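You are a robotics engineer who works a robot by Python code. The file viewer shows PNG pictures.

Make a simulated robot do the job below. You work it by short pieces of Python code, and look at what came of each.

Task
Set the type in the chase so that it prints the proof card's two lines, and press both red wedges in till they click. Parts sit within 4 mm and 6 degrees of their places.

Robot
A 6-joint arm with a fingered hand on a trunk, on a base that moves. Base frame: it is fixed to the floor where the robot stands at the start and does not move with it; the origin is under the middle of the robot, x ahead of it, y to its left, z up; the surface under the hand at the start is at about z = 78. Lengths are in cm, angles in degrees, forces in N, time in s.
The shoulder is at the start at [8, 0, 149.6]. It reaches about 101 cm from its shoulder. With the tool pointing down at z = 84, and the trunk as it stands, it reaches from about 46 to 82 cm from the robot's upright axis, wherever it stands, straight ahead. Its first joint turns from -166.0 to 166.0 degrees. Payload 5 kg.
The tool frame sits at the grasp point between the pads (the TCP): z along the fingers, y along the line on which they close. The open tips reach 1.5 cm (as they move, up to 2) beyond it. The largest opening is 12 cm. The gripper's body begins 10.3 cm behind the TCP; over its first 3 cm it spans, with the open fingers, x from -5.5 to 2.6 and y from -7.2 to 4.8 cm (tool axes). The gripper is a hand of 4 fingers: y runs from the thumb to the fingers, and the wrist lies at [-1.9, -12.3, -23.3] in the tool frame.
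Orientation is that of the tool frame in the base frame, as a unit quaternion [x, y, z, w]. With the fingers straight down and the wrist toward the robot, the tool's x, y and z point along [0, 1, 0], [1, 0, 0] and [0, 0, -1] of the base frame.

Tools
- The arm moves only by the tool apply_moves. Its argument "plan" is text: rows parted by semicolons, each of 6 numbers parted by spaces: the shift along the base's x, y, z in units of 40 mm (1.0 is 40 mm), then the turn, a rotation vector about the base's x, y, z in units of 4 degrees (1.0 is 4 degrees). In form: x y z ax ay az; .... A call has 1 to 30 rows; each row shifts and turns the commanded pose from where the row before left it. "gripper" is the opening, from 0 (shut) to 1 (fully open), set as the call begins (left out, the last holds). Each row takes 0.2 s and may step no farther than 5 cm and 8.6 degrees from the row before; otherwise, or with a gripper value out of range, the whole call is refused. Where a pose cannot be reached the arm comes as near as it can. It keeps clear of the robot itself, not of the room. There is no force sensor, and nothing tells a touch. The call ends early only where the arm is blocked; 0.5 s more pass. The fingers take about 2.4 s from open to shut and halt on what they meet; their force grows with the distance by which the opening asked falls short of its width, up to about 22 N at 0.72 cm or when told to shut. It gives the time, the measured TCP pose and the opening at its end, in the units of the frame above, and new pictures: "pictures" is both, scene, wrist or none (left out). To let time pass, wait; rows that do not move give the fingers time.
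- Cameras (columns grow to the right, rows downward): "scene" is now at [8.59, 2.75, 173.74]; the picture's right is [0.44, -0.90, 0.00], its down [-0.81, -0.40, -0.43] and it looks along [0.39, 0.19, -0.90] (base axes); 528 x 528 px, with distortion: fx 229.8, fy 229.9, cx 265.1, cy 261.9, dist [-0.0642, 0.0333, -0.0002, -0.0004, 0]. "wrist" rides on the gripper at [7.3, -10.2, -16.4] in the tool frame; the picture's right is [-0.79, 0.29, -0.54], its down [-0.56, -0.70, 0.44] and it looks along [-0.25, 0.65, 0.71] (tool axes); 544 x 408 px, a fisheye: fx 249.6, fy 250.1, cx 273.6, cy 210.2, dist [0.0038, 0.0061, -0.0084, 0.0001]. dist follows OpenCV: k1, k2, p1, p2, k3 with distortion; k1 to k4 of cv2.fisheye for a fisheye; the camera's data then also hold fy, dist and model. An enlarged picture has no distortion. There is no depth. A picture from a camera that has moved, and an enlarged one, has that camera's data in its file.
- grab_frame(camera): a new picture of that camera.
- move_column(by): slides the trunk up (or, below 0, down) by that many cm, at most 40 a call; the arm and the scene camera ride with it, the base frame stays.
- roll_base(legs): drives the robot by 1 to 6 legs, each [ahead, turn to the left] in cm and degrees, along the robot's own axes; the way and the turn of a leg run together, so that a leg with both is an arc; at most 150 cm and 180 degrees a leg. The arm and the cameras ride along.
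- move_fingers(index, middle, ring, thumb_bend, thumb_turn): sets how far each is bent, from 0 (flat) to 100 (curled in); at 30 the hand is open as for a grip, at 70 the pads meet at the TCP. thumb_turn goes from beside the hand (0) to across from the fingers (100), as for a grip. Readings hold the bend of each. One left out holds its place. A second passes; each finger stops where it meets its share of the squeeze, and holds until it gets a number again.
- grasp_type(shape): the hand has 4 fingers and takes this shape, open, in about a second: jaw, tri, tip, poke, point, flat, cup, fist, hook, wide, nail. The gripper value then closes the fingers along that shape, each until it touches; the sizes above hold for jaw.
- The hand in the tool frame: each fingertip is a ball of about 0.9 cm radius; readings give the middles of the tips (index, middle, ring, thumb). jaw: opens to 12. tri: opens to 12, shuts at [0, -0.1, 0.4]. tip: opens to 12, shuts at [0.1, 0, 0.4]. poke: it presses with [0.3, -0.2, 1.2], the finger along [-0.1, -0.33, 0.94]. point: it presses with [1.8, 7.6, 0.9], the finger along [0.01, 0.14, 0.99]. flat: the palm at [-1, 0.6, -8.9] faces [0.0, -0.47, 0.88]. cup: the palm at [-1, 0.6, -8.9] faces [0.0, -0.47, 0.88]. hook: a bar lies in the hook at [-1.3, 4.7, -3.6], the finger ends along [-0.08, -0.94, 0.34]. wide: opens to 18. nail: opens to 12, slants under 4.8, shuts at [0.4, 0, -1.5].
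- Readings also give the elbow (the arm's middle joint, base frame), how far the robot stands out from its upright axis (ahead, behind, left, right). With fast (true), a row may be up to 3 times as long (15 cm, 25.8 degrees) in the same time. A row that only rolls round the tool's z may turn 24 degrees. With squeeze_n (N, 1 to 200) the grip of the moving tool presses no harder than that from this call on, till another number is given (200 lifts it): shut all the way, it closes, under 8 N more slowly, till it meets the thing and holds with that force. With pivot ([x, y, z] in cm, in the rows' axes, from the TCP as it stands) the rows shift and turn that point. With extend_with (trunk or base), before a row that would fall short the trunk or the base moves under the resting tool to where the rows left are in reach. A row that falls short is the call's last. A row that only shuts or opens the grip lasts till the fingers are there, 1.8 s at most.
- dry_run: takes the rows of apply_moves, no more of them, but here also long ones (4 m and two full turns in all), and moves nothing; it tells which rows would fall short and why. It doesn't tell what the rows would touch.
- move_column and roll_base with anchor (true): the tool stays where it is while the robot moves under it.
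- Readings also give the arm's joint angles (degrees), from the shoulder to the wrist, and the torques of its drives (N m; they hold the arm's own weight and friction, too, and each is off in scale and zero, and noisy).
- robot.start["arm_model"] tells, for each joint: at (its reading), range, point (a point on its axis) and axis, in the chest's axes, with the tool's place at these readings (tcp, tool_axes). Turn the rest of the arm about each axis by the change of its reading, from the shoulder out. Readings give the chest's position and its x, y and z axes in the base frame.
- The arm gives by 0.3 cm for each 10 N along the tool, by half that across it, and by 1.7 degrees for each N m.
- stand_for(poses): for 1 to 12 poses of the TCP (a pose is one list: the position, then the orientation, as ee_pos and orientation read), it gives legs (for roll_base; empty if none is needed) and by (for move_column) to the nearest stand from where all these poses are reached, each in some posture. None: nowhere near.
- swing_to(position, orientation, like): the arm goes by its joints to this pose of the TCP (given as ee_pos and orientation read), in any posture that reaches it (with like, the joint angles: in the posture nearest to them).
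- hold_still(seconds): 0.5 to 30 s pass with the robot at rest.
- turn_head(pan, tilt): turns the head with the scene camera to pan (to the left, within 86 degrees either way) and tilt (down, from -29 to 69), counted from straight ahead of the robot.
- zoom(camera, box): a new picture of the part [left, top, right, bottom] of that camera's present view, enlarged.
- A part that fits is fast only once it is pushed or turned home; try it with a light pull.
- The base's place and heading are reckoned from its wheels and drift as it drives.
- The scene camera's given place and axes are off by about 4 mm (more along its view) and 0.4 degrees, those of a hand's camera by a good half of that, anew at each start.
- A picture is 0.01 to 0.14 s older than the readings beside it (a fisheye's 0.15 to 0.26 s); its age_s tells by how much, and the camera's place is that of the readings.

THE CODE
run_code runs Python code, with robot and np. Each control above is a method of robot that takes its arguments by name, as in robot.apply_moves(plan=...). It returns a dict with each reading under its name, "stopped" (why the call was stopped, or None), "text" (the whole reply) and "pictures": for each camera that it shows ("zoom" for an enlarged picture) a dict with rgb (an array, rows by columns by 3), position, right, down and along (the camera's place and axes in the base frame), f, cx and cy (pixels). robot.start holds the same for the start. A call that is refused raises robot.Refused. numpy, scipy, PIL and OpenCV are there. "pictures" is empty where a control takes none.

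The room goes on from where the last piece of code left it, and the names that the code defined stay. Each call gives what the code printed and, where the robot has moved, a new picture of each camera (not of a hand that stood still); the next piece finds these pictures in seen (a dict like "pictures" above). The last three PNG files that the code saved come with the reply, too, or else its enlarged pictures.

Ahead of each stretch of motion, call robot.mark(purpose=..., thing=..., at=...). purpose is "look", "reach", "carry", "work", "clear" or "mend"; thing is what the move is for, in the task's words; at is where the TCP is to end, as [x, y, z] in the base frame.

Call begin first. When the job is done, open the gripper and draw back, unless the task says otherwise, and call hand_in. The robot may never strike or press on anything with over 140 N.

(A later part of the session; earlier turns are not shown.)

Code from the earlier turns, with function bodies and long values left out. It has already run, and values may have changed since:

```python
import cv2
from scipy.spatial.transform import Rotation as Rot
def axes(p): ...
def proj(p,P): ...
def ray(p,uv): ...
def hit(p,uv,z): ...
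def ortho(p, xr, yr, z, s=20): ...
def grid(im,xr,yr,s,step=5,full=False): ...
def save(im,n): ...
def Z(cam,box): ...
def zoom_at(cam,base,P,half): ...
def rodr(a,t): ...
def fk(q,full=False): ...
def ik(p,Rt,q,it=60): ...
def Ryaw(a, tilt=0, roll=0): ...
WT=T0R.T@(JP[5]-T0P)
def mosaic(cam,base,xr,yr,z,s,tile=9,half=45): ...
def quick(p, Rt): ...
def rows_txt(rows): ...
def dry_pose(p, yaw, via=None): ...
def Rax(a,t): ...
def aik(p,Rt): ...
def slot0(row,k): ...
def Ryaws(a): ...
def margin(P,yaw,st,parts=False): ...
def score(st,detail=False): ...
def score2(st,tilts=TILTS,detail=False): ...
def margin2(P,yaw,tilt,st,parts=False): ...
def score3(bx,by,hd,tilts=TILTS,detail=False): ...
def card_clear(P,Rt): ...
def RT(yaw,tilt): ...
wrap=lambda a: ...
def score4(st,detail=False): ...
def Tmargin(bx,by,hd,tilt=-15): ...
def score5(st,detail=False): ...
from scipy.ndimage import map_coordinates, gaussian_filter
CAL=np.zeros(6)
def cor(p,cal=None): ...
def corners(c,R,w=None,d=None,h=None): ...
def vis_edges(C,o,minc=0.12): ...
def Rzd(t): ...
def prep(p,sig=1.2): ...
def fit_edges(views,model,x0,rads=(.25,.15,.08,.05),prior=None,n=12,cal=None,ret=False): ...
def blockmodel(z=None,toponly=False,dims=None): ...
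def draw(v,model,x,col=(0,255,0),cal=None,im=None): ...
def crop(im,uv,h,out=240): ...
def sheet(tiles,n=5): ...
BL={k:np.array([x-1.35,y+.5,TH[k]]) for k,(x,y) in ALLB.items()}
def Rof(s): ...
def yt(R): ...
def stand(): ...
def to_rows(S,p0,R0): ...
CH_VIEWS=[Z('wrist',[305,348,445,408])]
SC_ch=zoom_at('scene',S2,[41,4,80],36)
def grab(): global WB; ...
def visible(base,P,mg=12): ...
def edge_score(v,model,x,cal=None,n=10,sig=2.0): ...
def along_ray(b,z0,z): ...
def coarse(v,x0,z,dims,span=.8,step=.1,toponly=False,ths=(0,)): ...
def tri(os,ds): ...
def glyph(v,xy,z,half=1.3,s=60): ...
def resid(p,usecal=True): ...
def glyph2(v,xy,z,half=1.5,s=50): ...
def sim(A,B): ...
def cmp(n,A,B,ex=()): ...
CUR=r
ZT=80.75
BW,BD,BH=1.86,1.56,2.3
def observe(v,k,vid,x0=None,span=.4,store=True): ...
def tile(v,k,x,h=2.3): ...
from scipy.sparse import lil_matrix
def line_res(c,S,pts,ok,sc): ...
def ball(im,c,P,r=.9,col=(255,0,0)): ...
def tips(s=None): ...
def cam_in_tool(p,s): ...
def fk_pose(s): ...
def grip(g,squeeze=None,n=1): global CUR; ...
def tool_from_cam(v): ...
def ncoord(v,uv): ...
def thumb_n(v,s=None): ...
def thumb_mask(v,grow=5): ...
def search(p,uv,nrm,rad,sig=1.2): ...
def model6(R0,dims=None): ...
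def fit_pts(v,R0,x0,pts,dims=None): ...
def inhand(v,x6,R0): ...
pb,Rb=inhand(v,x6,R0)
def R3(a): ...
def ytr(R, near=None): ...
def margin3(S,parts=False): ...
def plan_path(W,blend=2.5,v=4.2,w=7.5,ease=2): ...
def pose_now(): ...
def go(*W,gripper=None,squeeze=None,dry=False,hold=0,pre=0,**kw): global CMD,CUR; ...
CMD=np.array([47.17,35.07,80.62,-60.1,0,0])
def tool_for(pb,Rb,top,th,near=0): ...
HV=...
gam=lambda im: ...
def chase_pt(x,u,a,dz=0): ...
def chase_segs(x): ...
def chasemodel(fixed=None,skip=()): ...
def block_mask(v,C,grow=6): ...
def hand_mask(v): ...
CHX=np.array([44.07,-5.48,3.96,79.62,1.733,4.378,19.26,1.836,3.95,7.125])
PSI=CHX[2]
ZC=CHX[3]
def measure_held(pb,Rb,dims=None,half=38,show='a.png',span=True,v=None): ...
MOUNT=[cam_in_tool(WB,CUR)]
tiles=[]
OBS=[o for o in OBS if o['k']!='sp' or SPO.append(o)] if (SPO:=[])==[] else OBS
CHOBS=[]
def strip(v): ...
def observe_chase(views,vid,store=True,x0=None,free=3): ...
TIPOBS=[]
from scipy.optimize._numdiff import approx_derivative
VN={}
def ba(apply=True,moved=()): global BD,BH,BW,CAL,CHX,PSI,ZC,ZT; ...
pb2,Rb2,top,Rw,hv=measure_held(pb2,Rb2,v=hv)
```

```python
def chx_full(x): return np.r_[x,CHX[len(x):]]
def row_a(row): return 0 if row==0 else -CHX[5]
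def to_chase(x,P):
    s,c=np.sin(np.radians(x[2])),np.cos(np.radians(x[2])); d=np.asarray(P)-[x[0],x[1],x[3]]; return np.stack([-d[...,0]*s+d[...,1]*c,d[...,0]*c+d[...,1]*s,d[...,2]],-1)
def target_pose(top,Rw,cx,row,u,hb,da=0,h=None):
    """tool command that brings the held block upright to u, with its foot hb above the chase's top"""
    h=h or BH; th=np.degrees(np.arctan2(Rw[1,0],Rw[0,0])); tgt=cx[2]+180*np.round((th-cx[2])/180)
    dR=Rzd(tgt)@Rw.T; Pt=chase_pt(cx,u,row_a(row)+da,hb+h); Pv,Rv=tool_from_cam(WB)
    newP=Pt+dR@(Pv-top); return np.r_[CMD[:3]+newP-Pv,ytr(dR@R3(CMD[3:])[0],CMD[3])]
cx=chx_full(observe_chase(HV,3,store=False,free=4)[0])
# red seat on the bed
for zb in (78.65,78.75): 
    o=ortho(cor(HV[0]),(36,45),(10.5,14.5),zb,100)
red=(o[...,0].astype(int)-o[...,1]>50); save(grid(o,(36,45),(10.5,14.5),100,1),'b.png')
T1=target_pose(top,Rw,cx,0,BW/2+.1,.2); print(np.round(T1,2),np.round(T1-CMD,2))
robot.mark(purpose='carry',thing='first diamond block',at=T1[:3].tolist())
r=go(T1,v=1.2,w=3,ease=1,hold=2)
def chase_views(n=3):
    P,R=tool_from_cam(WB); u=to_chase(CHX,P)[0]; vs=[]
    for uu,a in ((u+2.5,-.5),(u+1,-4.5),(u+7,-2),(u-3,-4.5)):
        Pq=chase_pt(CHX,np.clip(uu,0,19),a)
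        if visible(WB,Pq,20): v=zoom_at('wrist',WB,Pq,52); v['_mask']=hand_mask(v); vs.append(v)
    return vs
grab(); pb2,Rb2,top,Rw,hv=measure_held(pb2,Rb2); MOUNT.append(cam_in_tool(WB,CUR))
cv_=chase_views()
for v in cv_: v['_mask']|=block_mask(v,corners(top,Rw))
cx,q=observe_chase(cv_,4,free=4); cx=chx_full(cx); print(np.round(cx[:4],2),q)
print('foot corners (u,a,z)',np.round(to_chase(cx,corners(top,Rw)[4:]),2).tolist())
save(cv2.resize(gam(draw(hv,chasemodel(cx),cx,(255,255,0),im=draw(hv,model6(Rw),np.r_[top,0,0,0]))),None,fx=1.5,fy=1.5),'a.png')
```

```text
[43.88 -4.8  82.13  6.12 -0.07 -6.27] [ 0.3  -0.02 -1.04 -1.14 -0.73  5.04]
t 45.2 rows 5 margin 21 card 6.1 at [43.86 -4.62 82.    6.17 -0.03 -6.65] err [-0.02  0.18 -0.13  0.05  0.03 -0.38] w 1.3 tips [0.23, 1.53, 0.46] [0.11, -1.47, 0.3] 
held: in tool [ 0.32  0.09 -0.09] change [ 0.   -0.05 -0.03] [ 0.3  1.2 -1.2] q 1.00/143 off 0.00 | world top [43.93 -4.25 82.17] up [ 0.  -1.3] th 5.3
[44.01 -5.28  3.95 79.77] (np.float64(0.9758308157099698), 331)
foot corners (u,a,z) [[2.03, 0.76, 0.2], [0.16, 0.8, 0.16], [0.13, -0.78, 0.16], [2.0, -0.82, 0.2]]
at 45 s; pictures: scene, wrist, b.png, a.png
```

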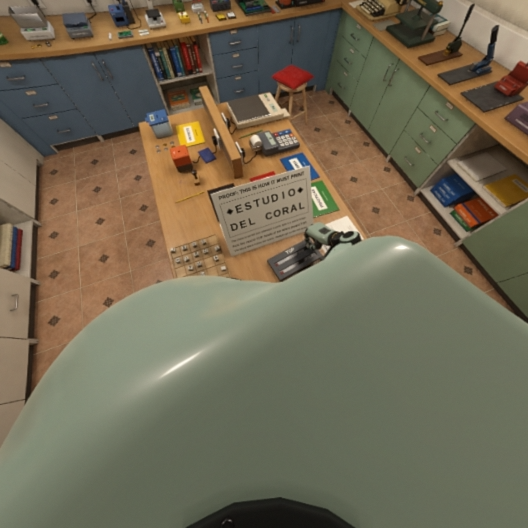

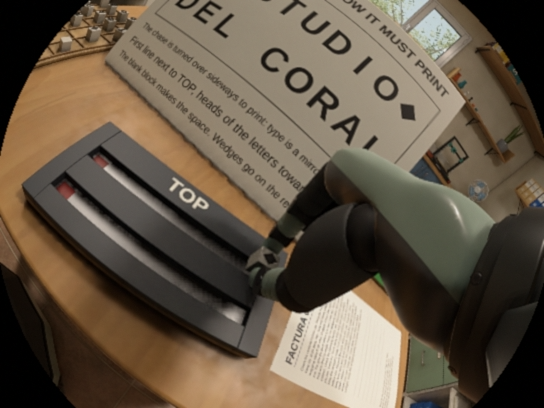

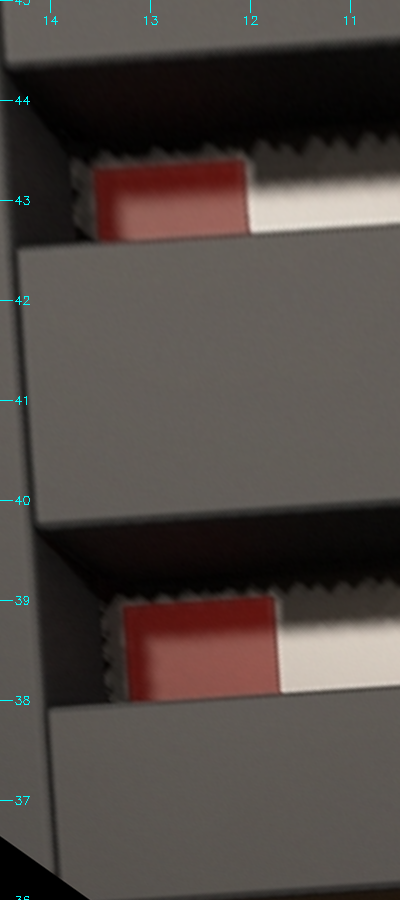

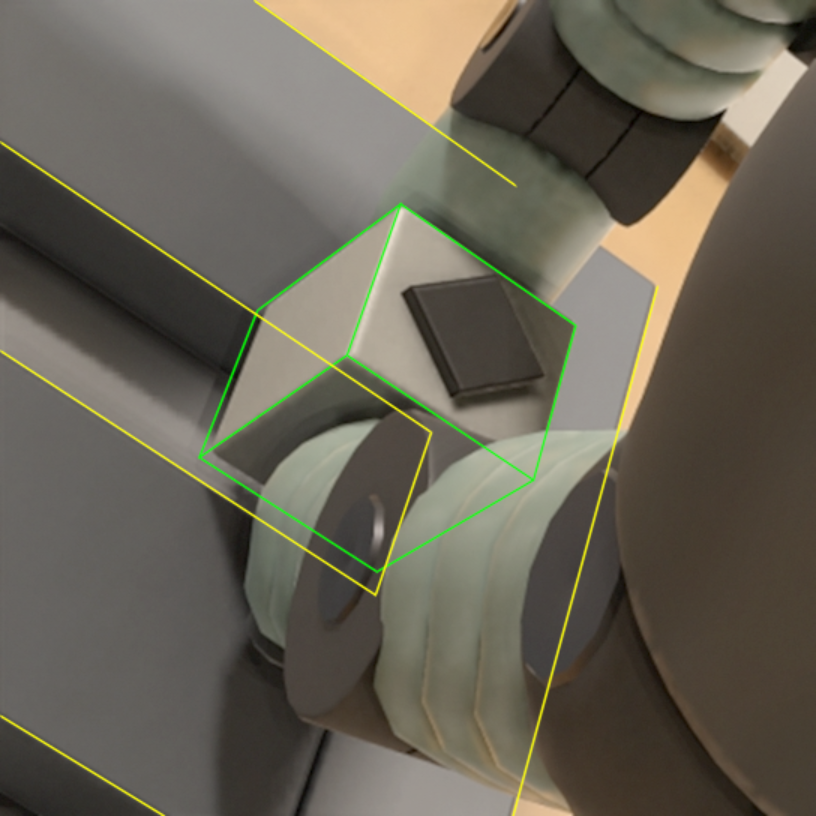

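```python
T2=target_pose(top,Rw,cx,0,BW/2+.1,-.62); T2[3:]=(T2[3:]+CMD[3:])/2; print(np.round(T2-CMD,2))
robot.mark(purpose='carry',thing='first diamond block',at=T2[:3].tolist())
r=go(T2,v=.4,w=2,ease=0,hold=2)
VID=5
def check(pb,Rb,dims=None,store=True,show='a.png'):
    global VID
    grab(); pb2,Rb2,top,Rw,hv=measure_held(pb,Rb,dims,show=None); MOUNT.append(cam_in_tool(WB,CUR))
    cv_=chase_views()
    for v in cv_:
        v['_mask']|=block_mask(v,corners(top,Rw,*(dims or (None,)*3)))
        for C in placed_corners(): v['_mask']|=block_mask(v,C,10)
    cx,q=observe_chase(cv_,VID,free=4,store=store); cx=chx_full(cx); VID+=1
    print('chase',np.round(cx[:4]-CHX[:4],2),'q %.2f/%d'%q,'foot (u,a,z)',np.round(to_chase(cx,corners(top,Rw,*(dims or (None,)*3))[4:]),2).tolist())
    if show: save(cv2.resize(gam(draw(hv,chasemodel(cx),cx,(255,255,0),im=draw(hv,model6(Rw,dims),np.r_[top,0,0,0]))),None,fx=1.3,fy=1.3),show)
    return pb2,Rb2,top,Rw,cx
PLACED={}
DEPTH=.9
def placed_corners(): return [corners(chase_pt(CHX,u,row_a(row),BH-DEPTH+.15),Rzd(PSI),BW+.1,BD+.1,BH-DEPTH+.15) for row,u in PLACED.values()]
pb2,Rb2,top,Rw,cx=check(pb2,Rb2)
```

```text
[ 0.    0.01 -0.79 -0.67 -0.66  0.05]
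t 46.1 rows 4 margin 21 card 5.7 at [43.8  -4.77 81.59  5.55 -0.87 -6.21] err [-0.08  0.03  0.25  0.1  -0.14  0.02] w 1.29 tips [0.24, 1.69, 0.54] [0.12, -1.36, 0.29] 
held: in tool [0.28 0.24 0.  ] change [-0.04  0.15  0.09] [-0.  -1.   0.6] q 0.98/142 off 0.03 | world top [44.06 -4.47 81.63] up [0.5 0.5] th 4.1
chase [-0.03 -0.04 -0.01  0.  ] q 0.98/323 foot (u,a,z) [[1.89, 0.85, -0.26], [0.01, 0.86, -0.24], [0.01, -0.72, -0.23], [1.88, -0.72, -0.24]]
at 46 s; pictures: scene, wrist, a.png
```

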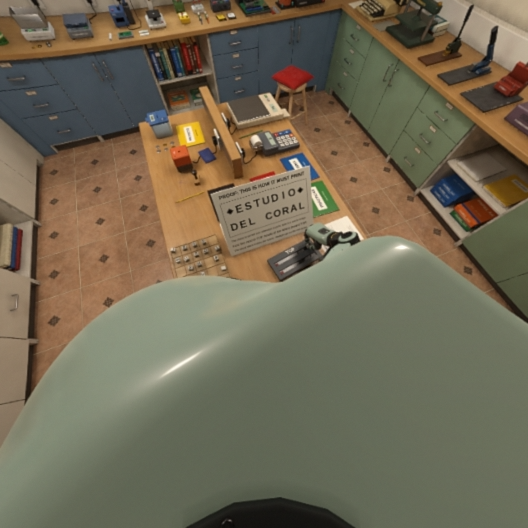

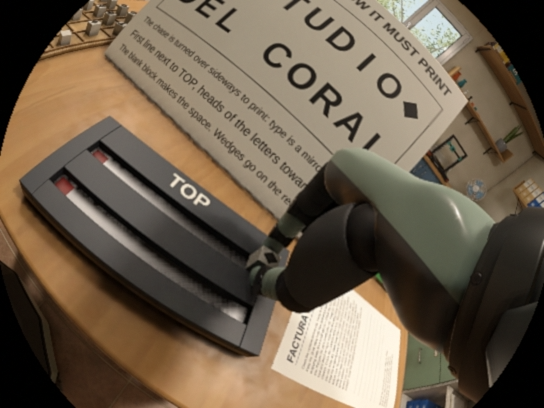

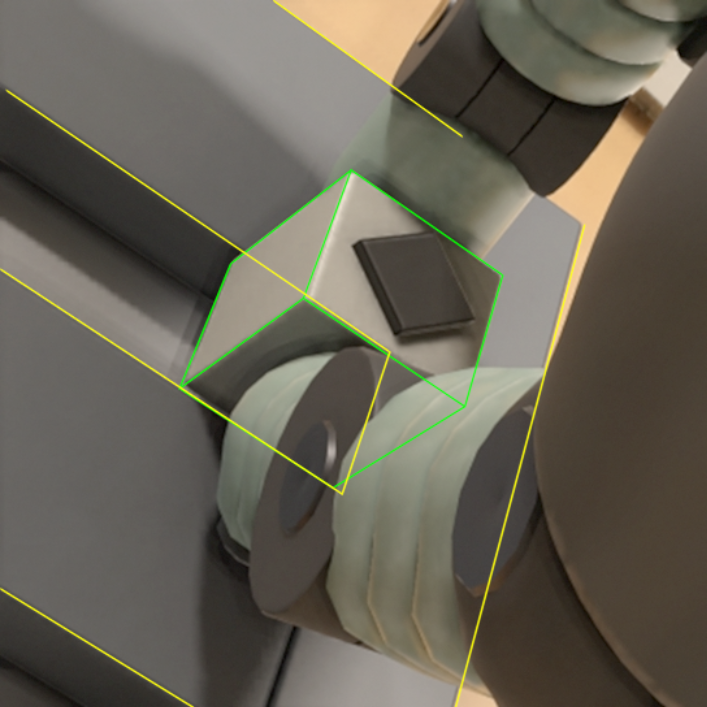

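```python
print(CUR['text'])
DATA=[([-52.2,28.4,0,82.4,-28.4,-86.5,47.7],[-1.08,23.09,4.23,11.67,-1.25,1.14,0.19]),([47.3,27.6,0,83.8,-23.3,-82.1,38.1],[-0.83,22.02,3.74,12.44,-1.14,1.36,0.18]),([7.5,-1.5,0,124.4,-4.7,-85.9,6.8],[-1.16,12.2,3.73,11.16,-0.42,1.53,0.23]),([5.7,-9,0,105.5,-34.6,-83.4,69.7],[-0.5,8.06,3.74,12.02,-1.62,0.74,0.21]),([6.6,-8.3,0,96.5,-35.9,-76.1,74.5],[-1.92,7.55,3.62,10.62,-0.42,0.3,0.15])]
def feat(q):
    P,R,pts,axs=fk(np.array(q,float),True); g=np.array([0,0,1.]); el,wr=pts[2],pts[4]; hd=wr+R@(np.array([-1,-5,-12])-WT)
    f=lambda j,X:np.cross(X-pts[j],g)@axs[j]/100
    return np.array([[f(1,el),f(1,wr),f(1,hd)],[0,f(2,wr),f(2,hd)],[0,0,f(4,hd)]]),np.array([f(1,P),f(2,P),f(4,P)])
A=np.vstack([feat(q)[0] for q,t in DATA]); b=np.concatenate([[t[1],t[3],t[5]] for q,t in DATA]); w=np.linalg.lstsq(A,b,rcond=None)[0]; print(w,np.round(A@w-b,1))
F,l=feat(CUR['joint angles']); t=np.array(CUR['joint torques'])[[1,3,5]]; print('pred',F@w,'meas',t,'up force',(F@w-t)/l)
C=corners(top,Rw); v=zoom_at('wrist',WB,(C[7]+C[4])/2,22); save(cv2.resize(gam(gam(v['rgb'])),None,fx=1.6,fy=1.6),'a.png')
S4=robot.grab_frame(camera='scene')['pictures']['scene']; v=zoom_at('scene',S4,top,16); save(cv2.resize(gam(v['rgb']),None,fx=1.3,fy=1.3),'b.png')
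```

```text
time_s: 46.1
ee_pos: [43.8, -4.77, 81.59]
orientation: [0.671, 0.74, 0.035, 0.042]
grip_width: 1.29
shape: tip
bend: [64.0, 100.0, 100.0, 65.0, 100.0]
fingertips: [[0.24, 1.69, 0.54], [-1.13, -0.21, -6.91], [-3.31, -0.59, -7.67], [0.12, -1.36, 0.29]]
joint angles: [81.4, 23.5, 0.0, 55.4, 43.7, -68.6, -84.4]
joint torques: [-1.67, 16.51, 3.7, 8.4, 0.2, 0.64, 0.0]
elbow: [15.83, 21.53, 113.88]
joints allow a turn about the tool's z of: [170.0, -30.0]
trunk travel left (down, up): [-77.5, 6.5]
robot x, y, heading: [0.17, 37.71, 15.7]
stands out: [35.0, 29.6, 33.8, 58.6]
chest position: [0.08, 37.7, 149.57]
chest axes: [[0.9626, 0.271, 0.0006], [-0.271, 0.9626, -0.0008], [-0.0008, 0.0006, 1.0]]
head pan, tilt: [-42.0, 66.0]
[23.15416743  4.13472756 24.80503628] [-0.3 -0.8  0.2  0.7 -1.3  0.2 -0.  -0.5  0.3  1.4 -1.3  0.1  2.   0.   0.4]
pred [20.21817088  9.91701966  0.07588616] meas [16.51  8.4   0.64] up force [   6.67782001    4.24276183 -157.59539527]
at 46 s; pictures: a.png, b.png
```

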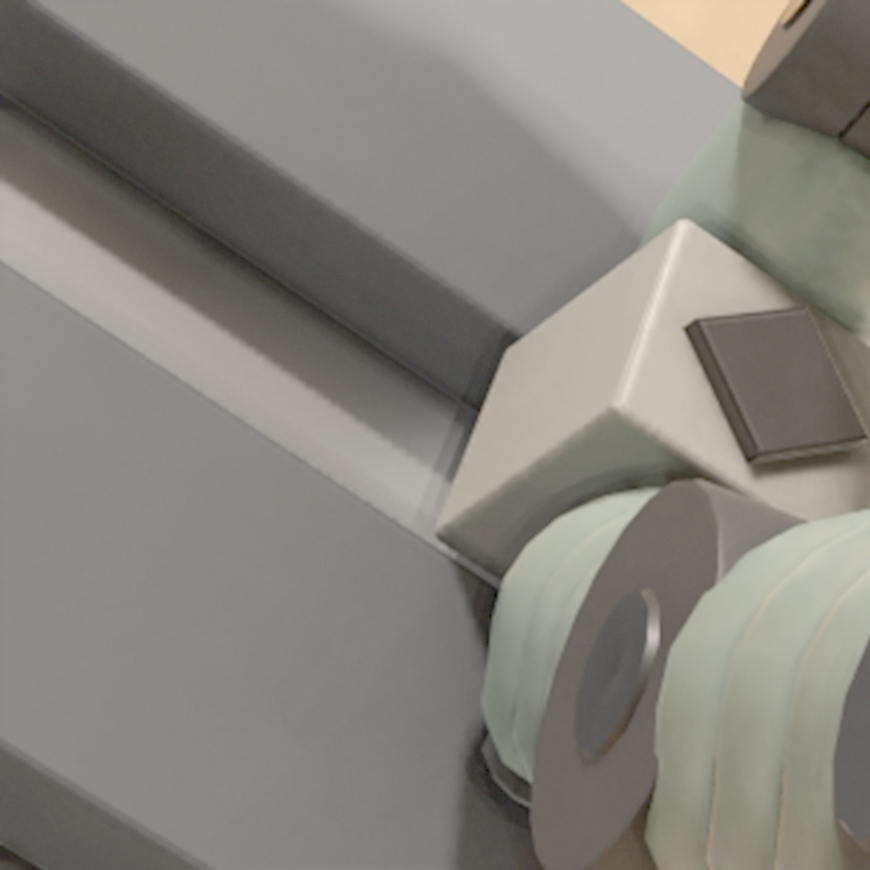

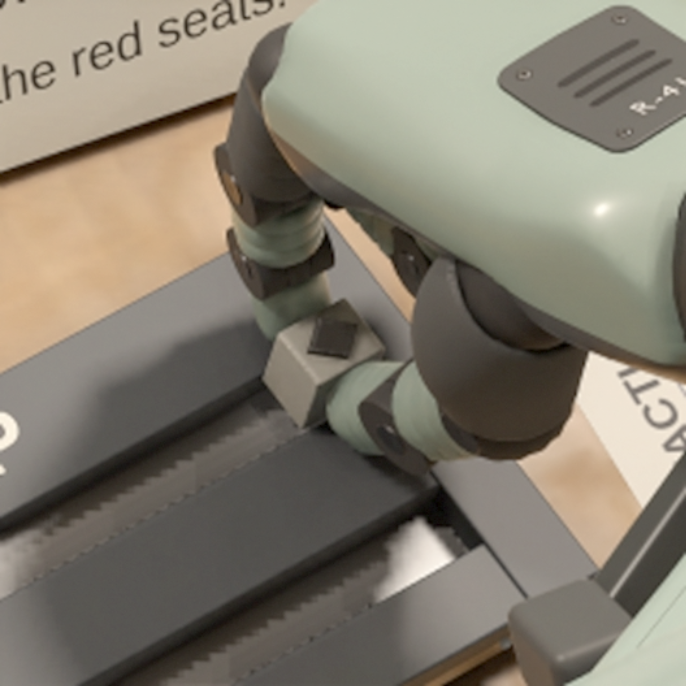

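```python
P,R=tool_from_cam(WB)
v=zoom_at('wrist',WB,P+R@[0,-2.2,0],45); c=cor(v); im=cv2.resize(gam(gam(v['rgb'])),None,fx=1.8,fy=1.8,interpolation=cv2.INTER_CUBIC)
def toolgrid(im,c,sc,xx=.12):
    for y in np.arange(-6,3.1,1):
        a,b=proj(c,P+np.array([[xx,y,-4],[xx,y,2]])@R.T)*sc; cv2.line(im,tuple(a.astype(int)),tuple(b.astype(int)),(0,200,255),1); cv2.putText(im,'y%g'%y,tuple((b+[-25,15]).astype(int)),0,.5,(0,0,255),1)
    for z in np.arange(-4,2.1,1):
        a,b=proj(c,P+np.array([[xx,-6,z],[xx,3,z]])@R.T)*sc; cv2.line(im,tuple(a.astype(int)),tuple(b.astype(int)),(255,200,0),1); m=proj(c,P+R@[xx,.5,z])*sc; cv2.putText(im,'z%g'%z,tuple(m.astype(int)),0,.5,(255,0,0),1)
toolgrid(im,c,1.8); save(im,'a.png'); TV=v
v=zoom_at('scene',S4,top,14); v['wrist']=False
cs,q=fit_edges([SC_ch],chasemodel(CHX),CHX[:3]+[.3,.3,0],rads=(.4,.2,.1)); print(cs-CHX[:3],q)
c=dict(v); c['position']=v['position']-np.r_[cs[:2]-CHX[:2],0]
im=cv2.resize(gam(v['rgb']),None,fx=1.8,fy=1.8,interpolation=cv2.INTER_CUBIC); toolgrid(im,c,1.8); save(im,'b.png')
```

```text
[0.1615367  0.22190203 0.30965073] (np.float64(0.4973958333333333), 384)
at 46 s; pictures: a.png, b.png
```

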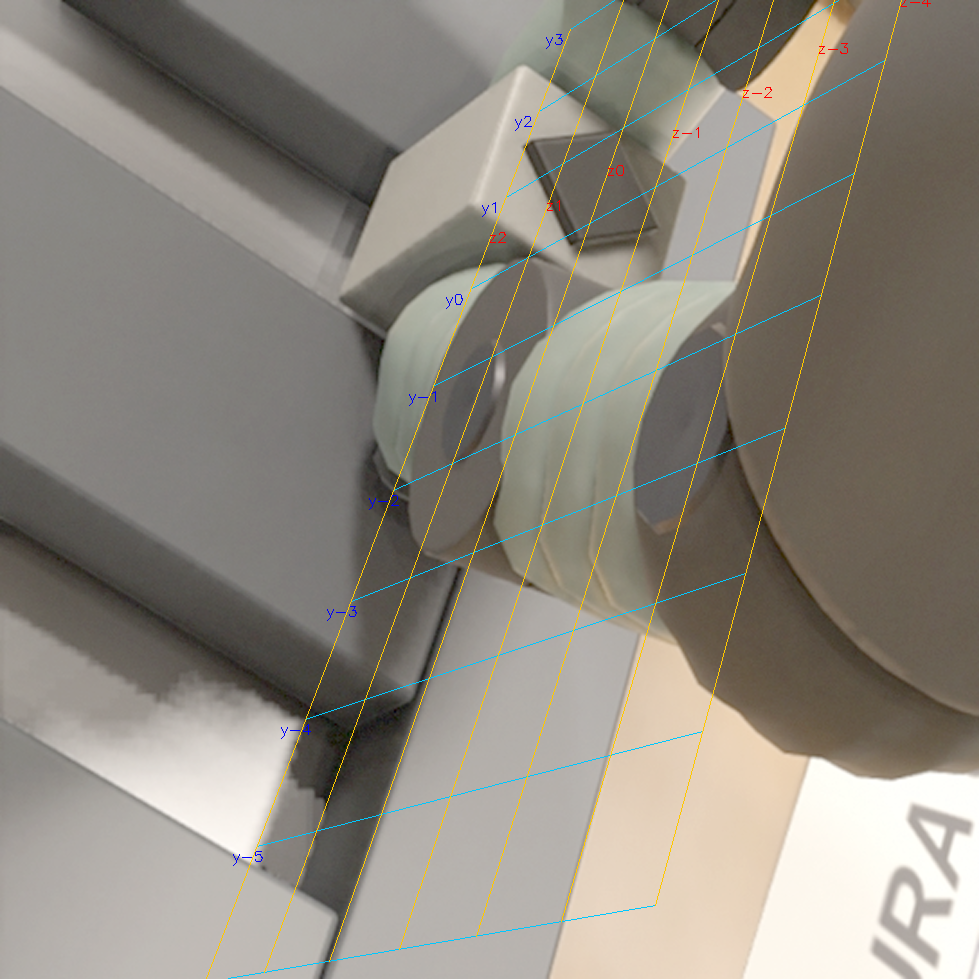

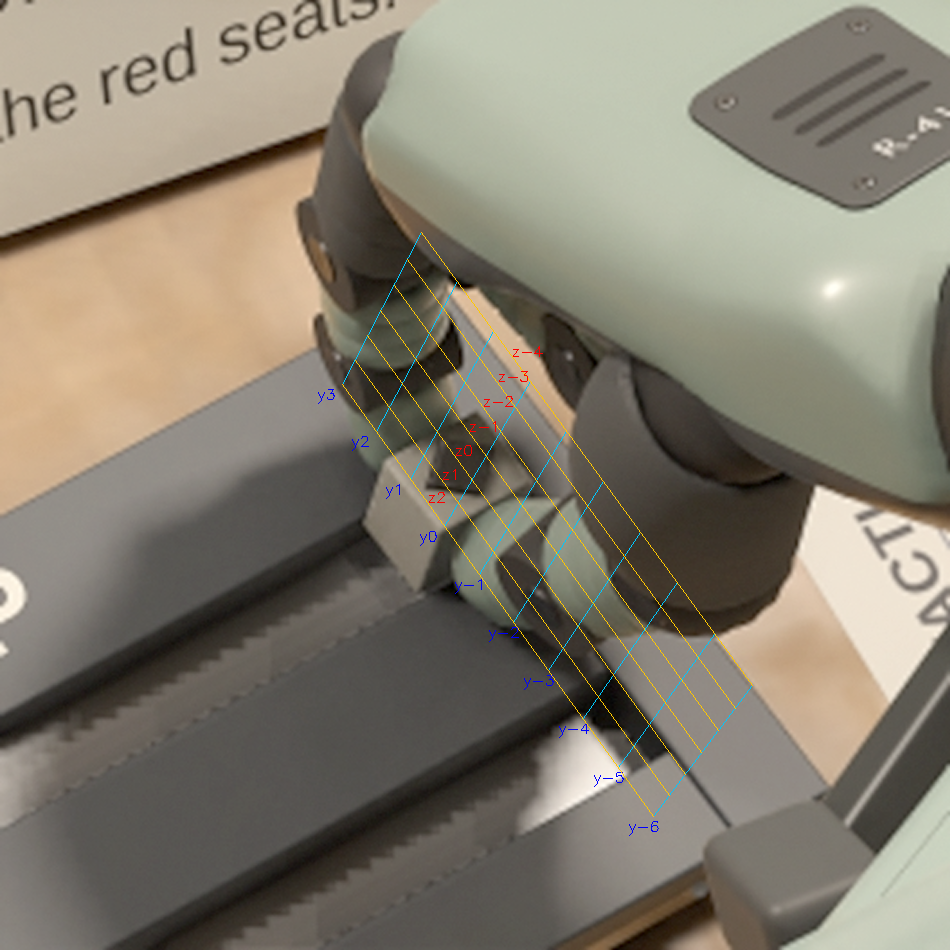

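```python
U=lambda:np.array([-np.sin(np.radians(PSI)),np.cos(np.radians(PSI)),0]); AX=lambda:np.array([np.cos(np.radians(PSI)),np.sin(np.radians(PSI)),0])
T3=CMD+np.r_[U()*.17,0,0,0]
robot.mark(purpose='carry',thing='first diamond block',at=T3[:3].tolist())
r=go(T3,v=.4,ease=0,hold=2)
def force():
    F,l=feat(CUR['joint angles']); t=np.array(CUR['joint torques'])[[1,3,5]]; return np.round(((F@w_g-t)/l)[:2],1)
w_g=w.copy(); print(force())
pb2,Rb2,top,Rw,cx=check(pb2,Rb2)
```

```text
t 46.8 rows 3 margin 21 card 5.7 at [43.86 -4.62 81.63  5.55 -1.02 -6.04] err [-0.01  0.01  0.29  0.09 -0.29  0.19] w 1.29 tips [0.24, 1.69, 0.54] [0.08, -1.4, 0.2] 
[7.  5.1]
held: in tool [ 0.28  0.23 -0.04] change [ 0.   -0.01 -0.05] [-0.2 -0.6 -1.1] q 0.97/145 off 0.04 | world top [44.09 -4.4  81.76] up [0.3 1.3] th 5.1
chase [0.02 0.   0.04 0.11] q 0.98/321 foot (u,a,z) [[1.9, 0.83, -0.25], [0.03, 0.87, -0.21], [0.0, -0.71, -0.2], [1.87, -0.74, -0.24]]
at 47 s; pictures: scene, wrist, a.png
```

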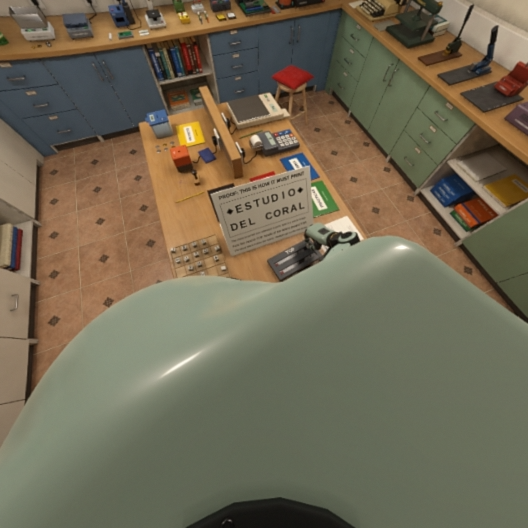

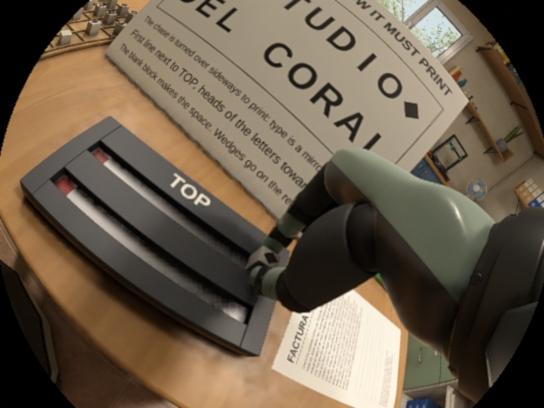

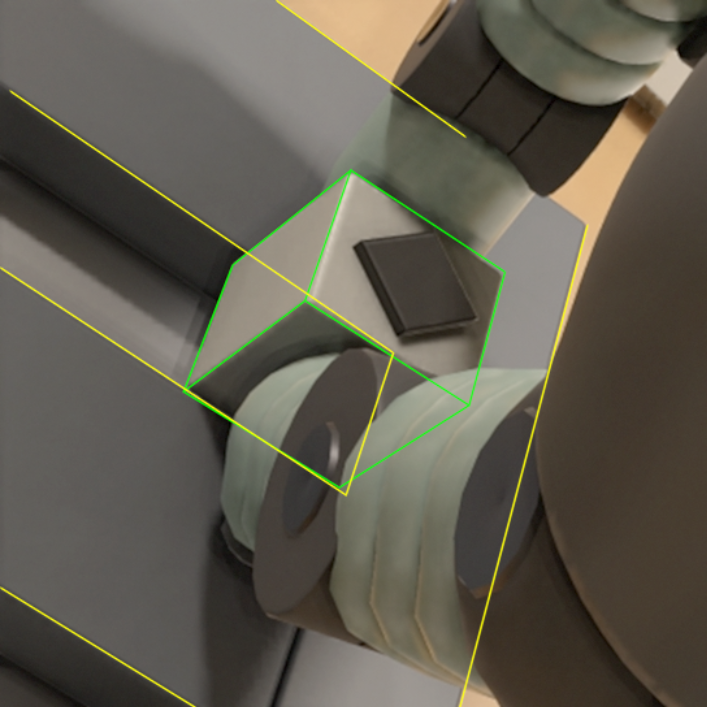

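```python
T4=CMD+np.r_[AX()*.13,0,0,0]
robot.mark(purpose='mend',thing='first diamond block, stopped short in the channel',at=T4[:3].tolist())
r=go(CMD+[0,0,.42,0,0,0],T4+[0,0,.42,0,0,0],T4,v=.22,ease=0,blend=.05,hold=2); print(force())
pb2,Rb2,top,Rw,cx=check(pb2,Rb2)
```

```text
t 48.3 rows 7 margin 21 card 5.6 at [43.86 -4.67 81.68  5.55 -1.02 -6.04] err [-0.14 -0.05  0.34  0.09 -0.29  0.19] w 1.29 tips [0.17, 1.54, 0.62] [0.07, -1.46, 0.28] 
[7.  3.6]
held: in tool [ 0.32  0.14 -0.1 ] change [ 0.04 -0.08 -0.05] [2.6 0.6 0.5] q 0.97/143 off 0.01 | world top [44.02 -4.29 81.73] up [3.  0.8] th 4.6
chase [-0.01  0.02 -0.05  0.02] q 0.98/321 foot (u,a,z) [[2.02, 0.7, -0.21], [0.15, 0.72, -0.19], [0.13, -0.85, -0.11], [2.0, -0.87, -0.12]]
at 48 s; pictures: scene, wrist, a.png
```

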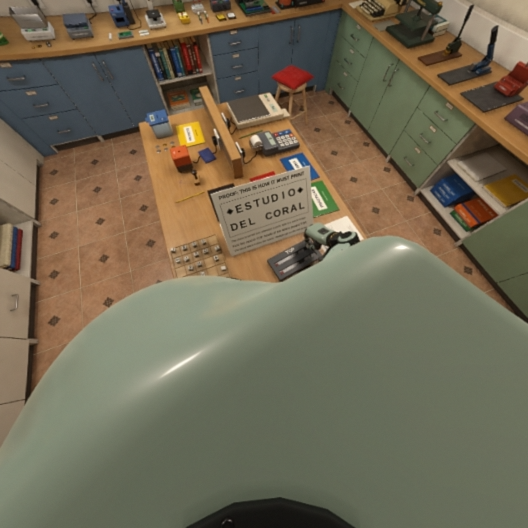

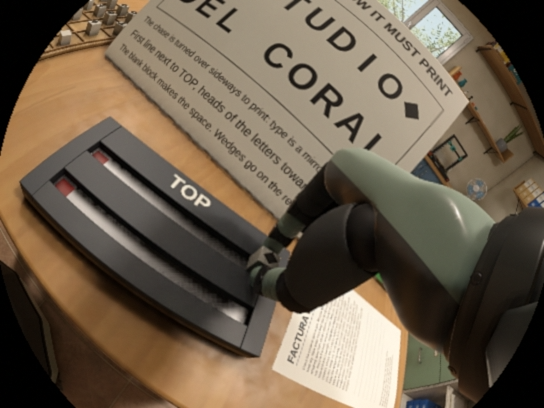

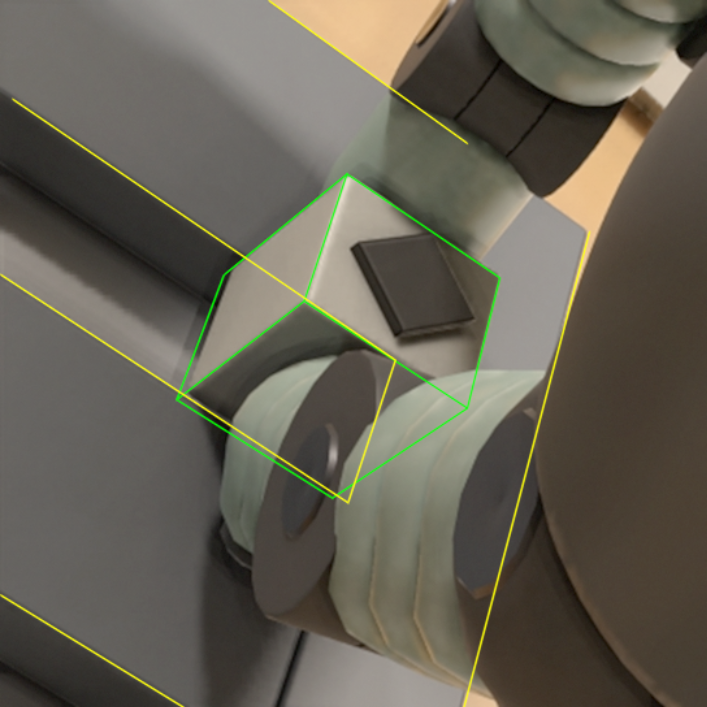

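```python
CAP=0.25
def _search(p,uv,nrm,rad,sig=1.2):
    g=prep(p,sig); s=np.arange(-rad-1,rad+1.01,.5); tg=np.stack([-nrm[:,1],nrm[:,0]],1)
    prof=0
    for o in (-3,0,3):
        xy=uv[:,None,:]+s[None,:,None]*nrm[:,None,:]+o*tg[:,None,:]
        prof=prof+np.stack([map_coordinates(g[k],[xy[...,1],xy[...,0]],order=1,mode='nearest') for k in range(3)],-1)/3
    gr=np.linalg.norm(prof[:,2:]-prof[:,:-2],axis=2); ss=s[1:-1]
    pk=np.zeros_like(gr,bool); pk[:,1:-1]=(gr[:,1:-1]>=gr[:,:-2])&(gr[:,1:-1]>gr[:,2:])
    sc=np.where(pk,np.minimum(gr,CAP)*np.exp(-(ss/rad)**2*.8)+gr*.05,0); i=np.clip(sc.argmax(1),1,len(ss)-2); a=np.arange(len(uv))
    y0,y1,y2=gr[a,i-1],gr[a,i],gr[a,i+1]; off=ss[i]+.5*np.clip(.5*(y0-y2)/np.minimum(y0-2*y1+y2,-1e-9),-1,1)
    H,Wd=g.shape[1:]; ok=(sc.max(1)>0)&(y1>0.012)&(uv[:,0]>rad)&(uv[:,0]<Wd-rad)&(uv[:,1]>rad)&(uv[:,1]<H-rad)
    return uv+off[:,None]*nrm,ok,y1
pb2,Rb2,top,Rw,cx=check(pb2,Rb2,store=False,show='b.png')
C=corners(top,Rw); v=zoom_at('wrist',WB,(C[7]+C[4])/2,22); save(cv2.resize(gam(gam(v['rgb'])),None,fx=1.6,fy=1.6),'a.png')
S4=robot.grab_frame(camera='scene')['pictures']['scene']; v=zoom_at('scene',S4,top,10); save(cv2.resize(gam(v['rgb']),None,fx=1.3,fy=1.3),'c.png')
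```

```text
held: in tool [ 0.32  0.14 -0.09] change [-0.   -0.    0.01] [0.5 0.1 0.2] q 0.94/144 off 0.01 | world top [44.02 -4.29 81.72] up [3.6 0.7] th 4.4
chase [-0.01  0.02 -0.05  0.02] q 0.98/320 foot (u,a,z) [[2.02, 0.68, -0.22], [0.15, 0.69, -0.21], [0.13, -0.88, -0.11], [2.0, -0.89, -0.12]]
at 48 s; pictures: b.png, a.png, c.png
```

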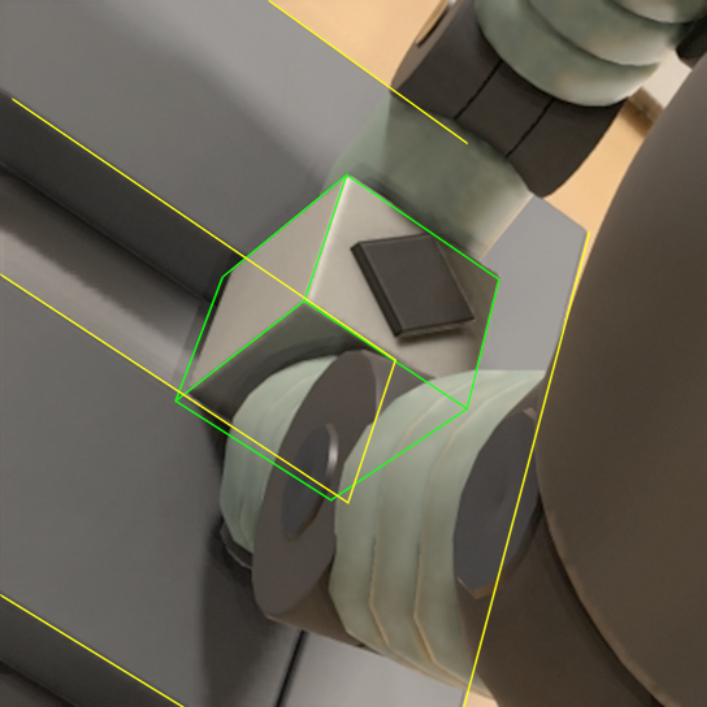

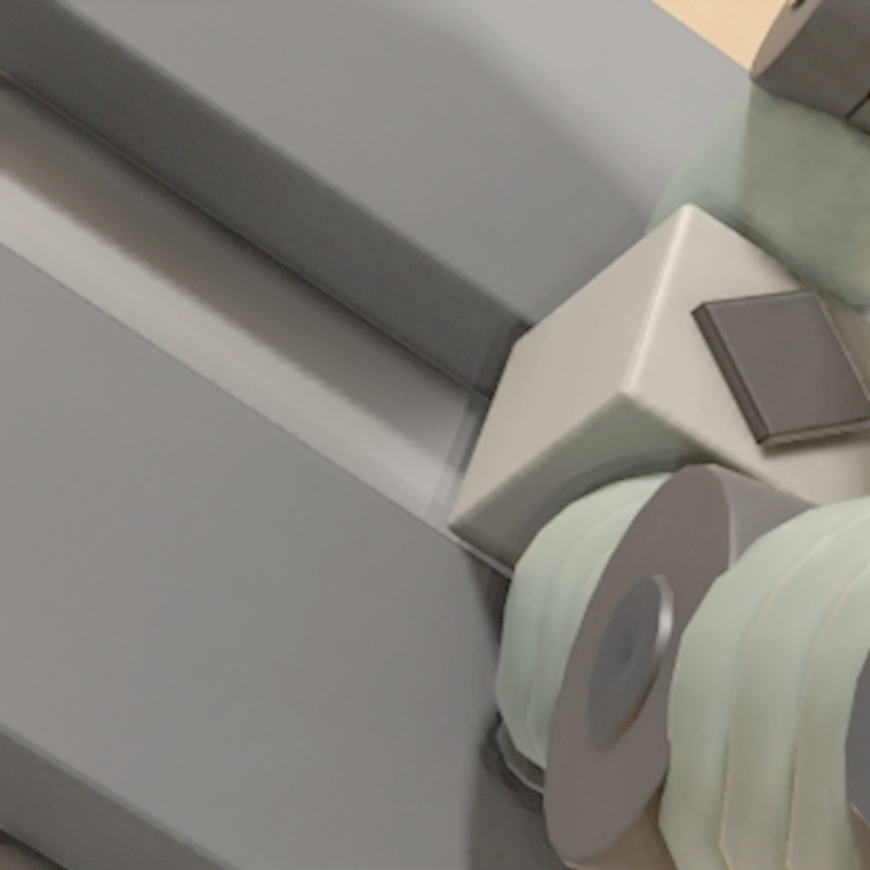

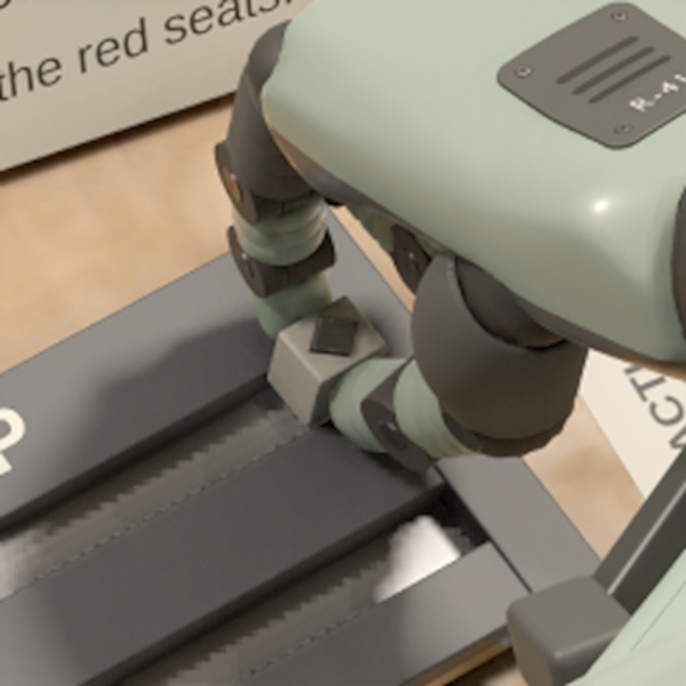

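```python
T5=CMD+[0,0,.75,0,0,0]
robot.mark(purpose='mend',thing='first diamond block, stopped short in the channel',at=T5[:3].tolist())
r=go(T5,v=.4,ease=0,hold=2); print(force())
pb2,Rb2,top,Rw,cx=check(pb2,Rb2,show='b.png')
C=corners(top,Rw); v=zoom_at('wrist',WB,(C[7]+C[4])/2,22); save(cv2.resize(gam(gam(v['rgb'])),None,fx=1.6,fy=1.6),'a.png')
```

```text
t 49.2 rows 4 margin 22 card 5.8 at [43.93 -4.51 82.03  5.55 -0.87 -6.21] err [-0.07  0.11 -0.06  0.1  -0.14  0.02] w 1.24 tips [0.17, 1.54, 0.62] [0.07, -1.46, 0.28] 
[-1.8 -2.9]
held: in tool [ 0.32  0.14 -0.09] change [ 0. -0. -0.] [-2.4 -1.1 -0.3] q 0.95/146 off 0.03 | world top [44.07 -4.11 82.15] up [0.8 1.6] th 4.6
chase [-0.03  0.12 -0.01  0.21] q 0.98/336 foot (u,a,z) [[2.05, 0.86, 0.03], [0.18, 0.88, 0.09], [0.16, -0.7, 0.11], [2.03, -0.72, 0.06]]
at 49 s; pictures: scene, wrist, b.png, a.png
```

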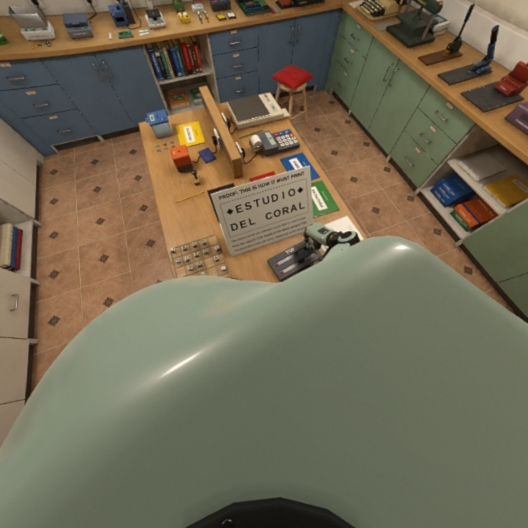

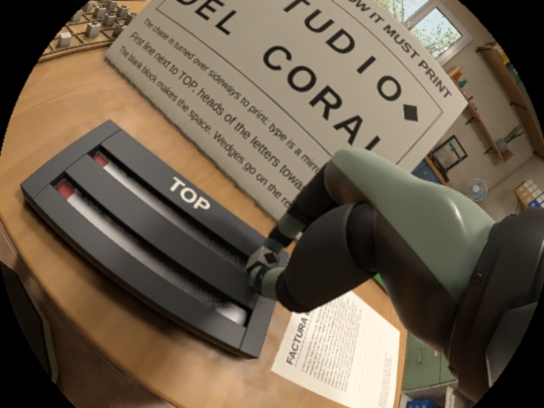

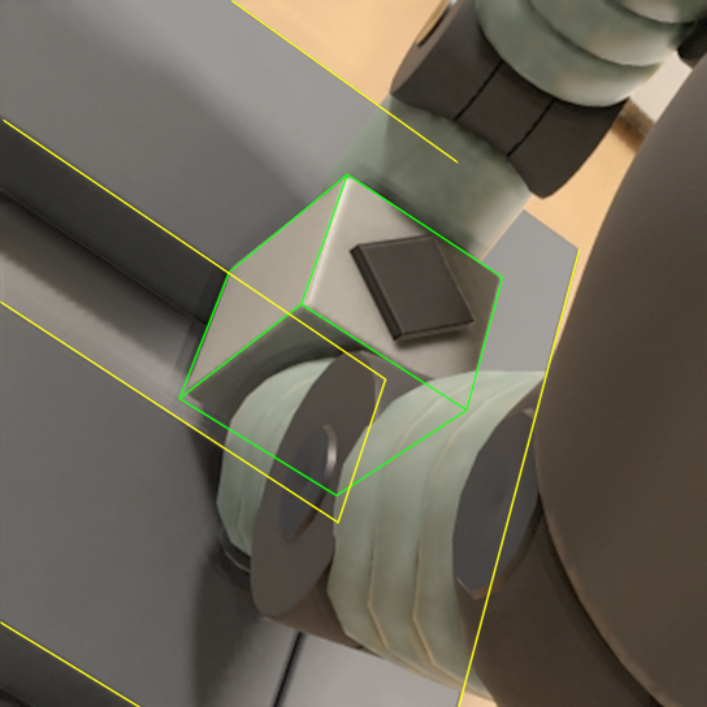

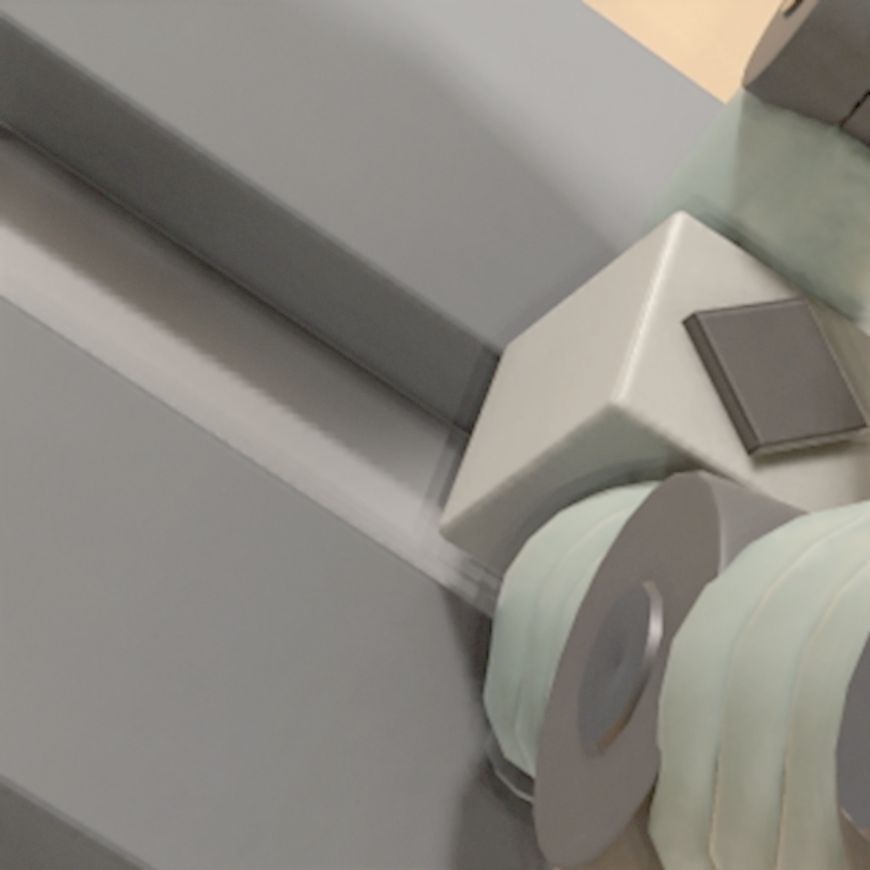

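```python
T6=CMD+np.r_[AX()*.08-U()*.03,0,0,0]
robot.mark(purpose='mend',thing='first diamond block, stopped short in the channel',at=(T6[:3]-[0,0,.55]).tolist())
r=go(T6-[0,0,.02,0,0,0],T6-[0,0,.55,0,0,0],v=.15,ease=0,blend=.03,hold=2); print(force())
pb2,Rb2,top,Rw,cx=check(pb2,Rb2,show='b.png')
print('tool over chase',np.round(to_chase(cx,tool_from_cam(WB)[0]),2))
C=corners(top,Rw); v=zoom_at('wrist',WB,(C[7]+C[4])/2,22); save(cv2.resize(gam(gam(v['rgb'])),None,fx=1.6,fy=1.6),'a.png')
```

```text
t 50.8 rows 7 margin 22 card 5.6 at [44.03 -4.79 81.74  5.48 -0.7  -6.22] err [-0.05 -0.15  0.2   0.03  0.03  0.  ] w 1.02 tips [0.21, 1.64, 0.6] [0.07, -1.33, 0.29] 
[3.9 0.8]
held: in tool [ 0.33  0.26 -0.14] change [ 0.01  0.12 -0.05] [-2.5  0.8  0.9] q 0.99/146 off 0.05 | world top [44.26 -4.33 81.9 ] up [-1.7  0.5] th 3.9
chase [-0.03 -0.06  0.04  0.13] q 0.98/322 foot (u,a,z) [[2.03, 1.16, -0.08], [0.16, 1.16, -0.06], [0.17, -0.42, -0.11], [2.04, -0.41, -0.13]]
tool over chase [0.79 0.08 1.96]
at 51 s; pictures: scene, wrist, b.png, a.png
```

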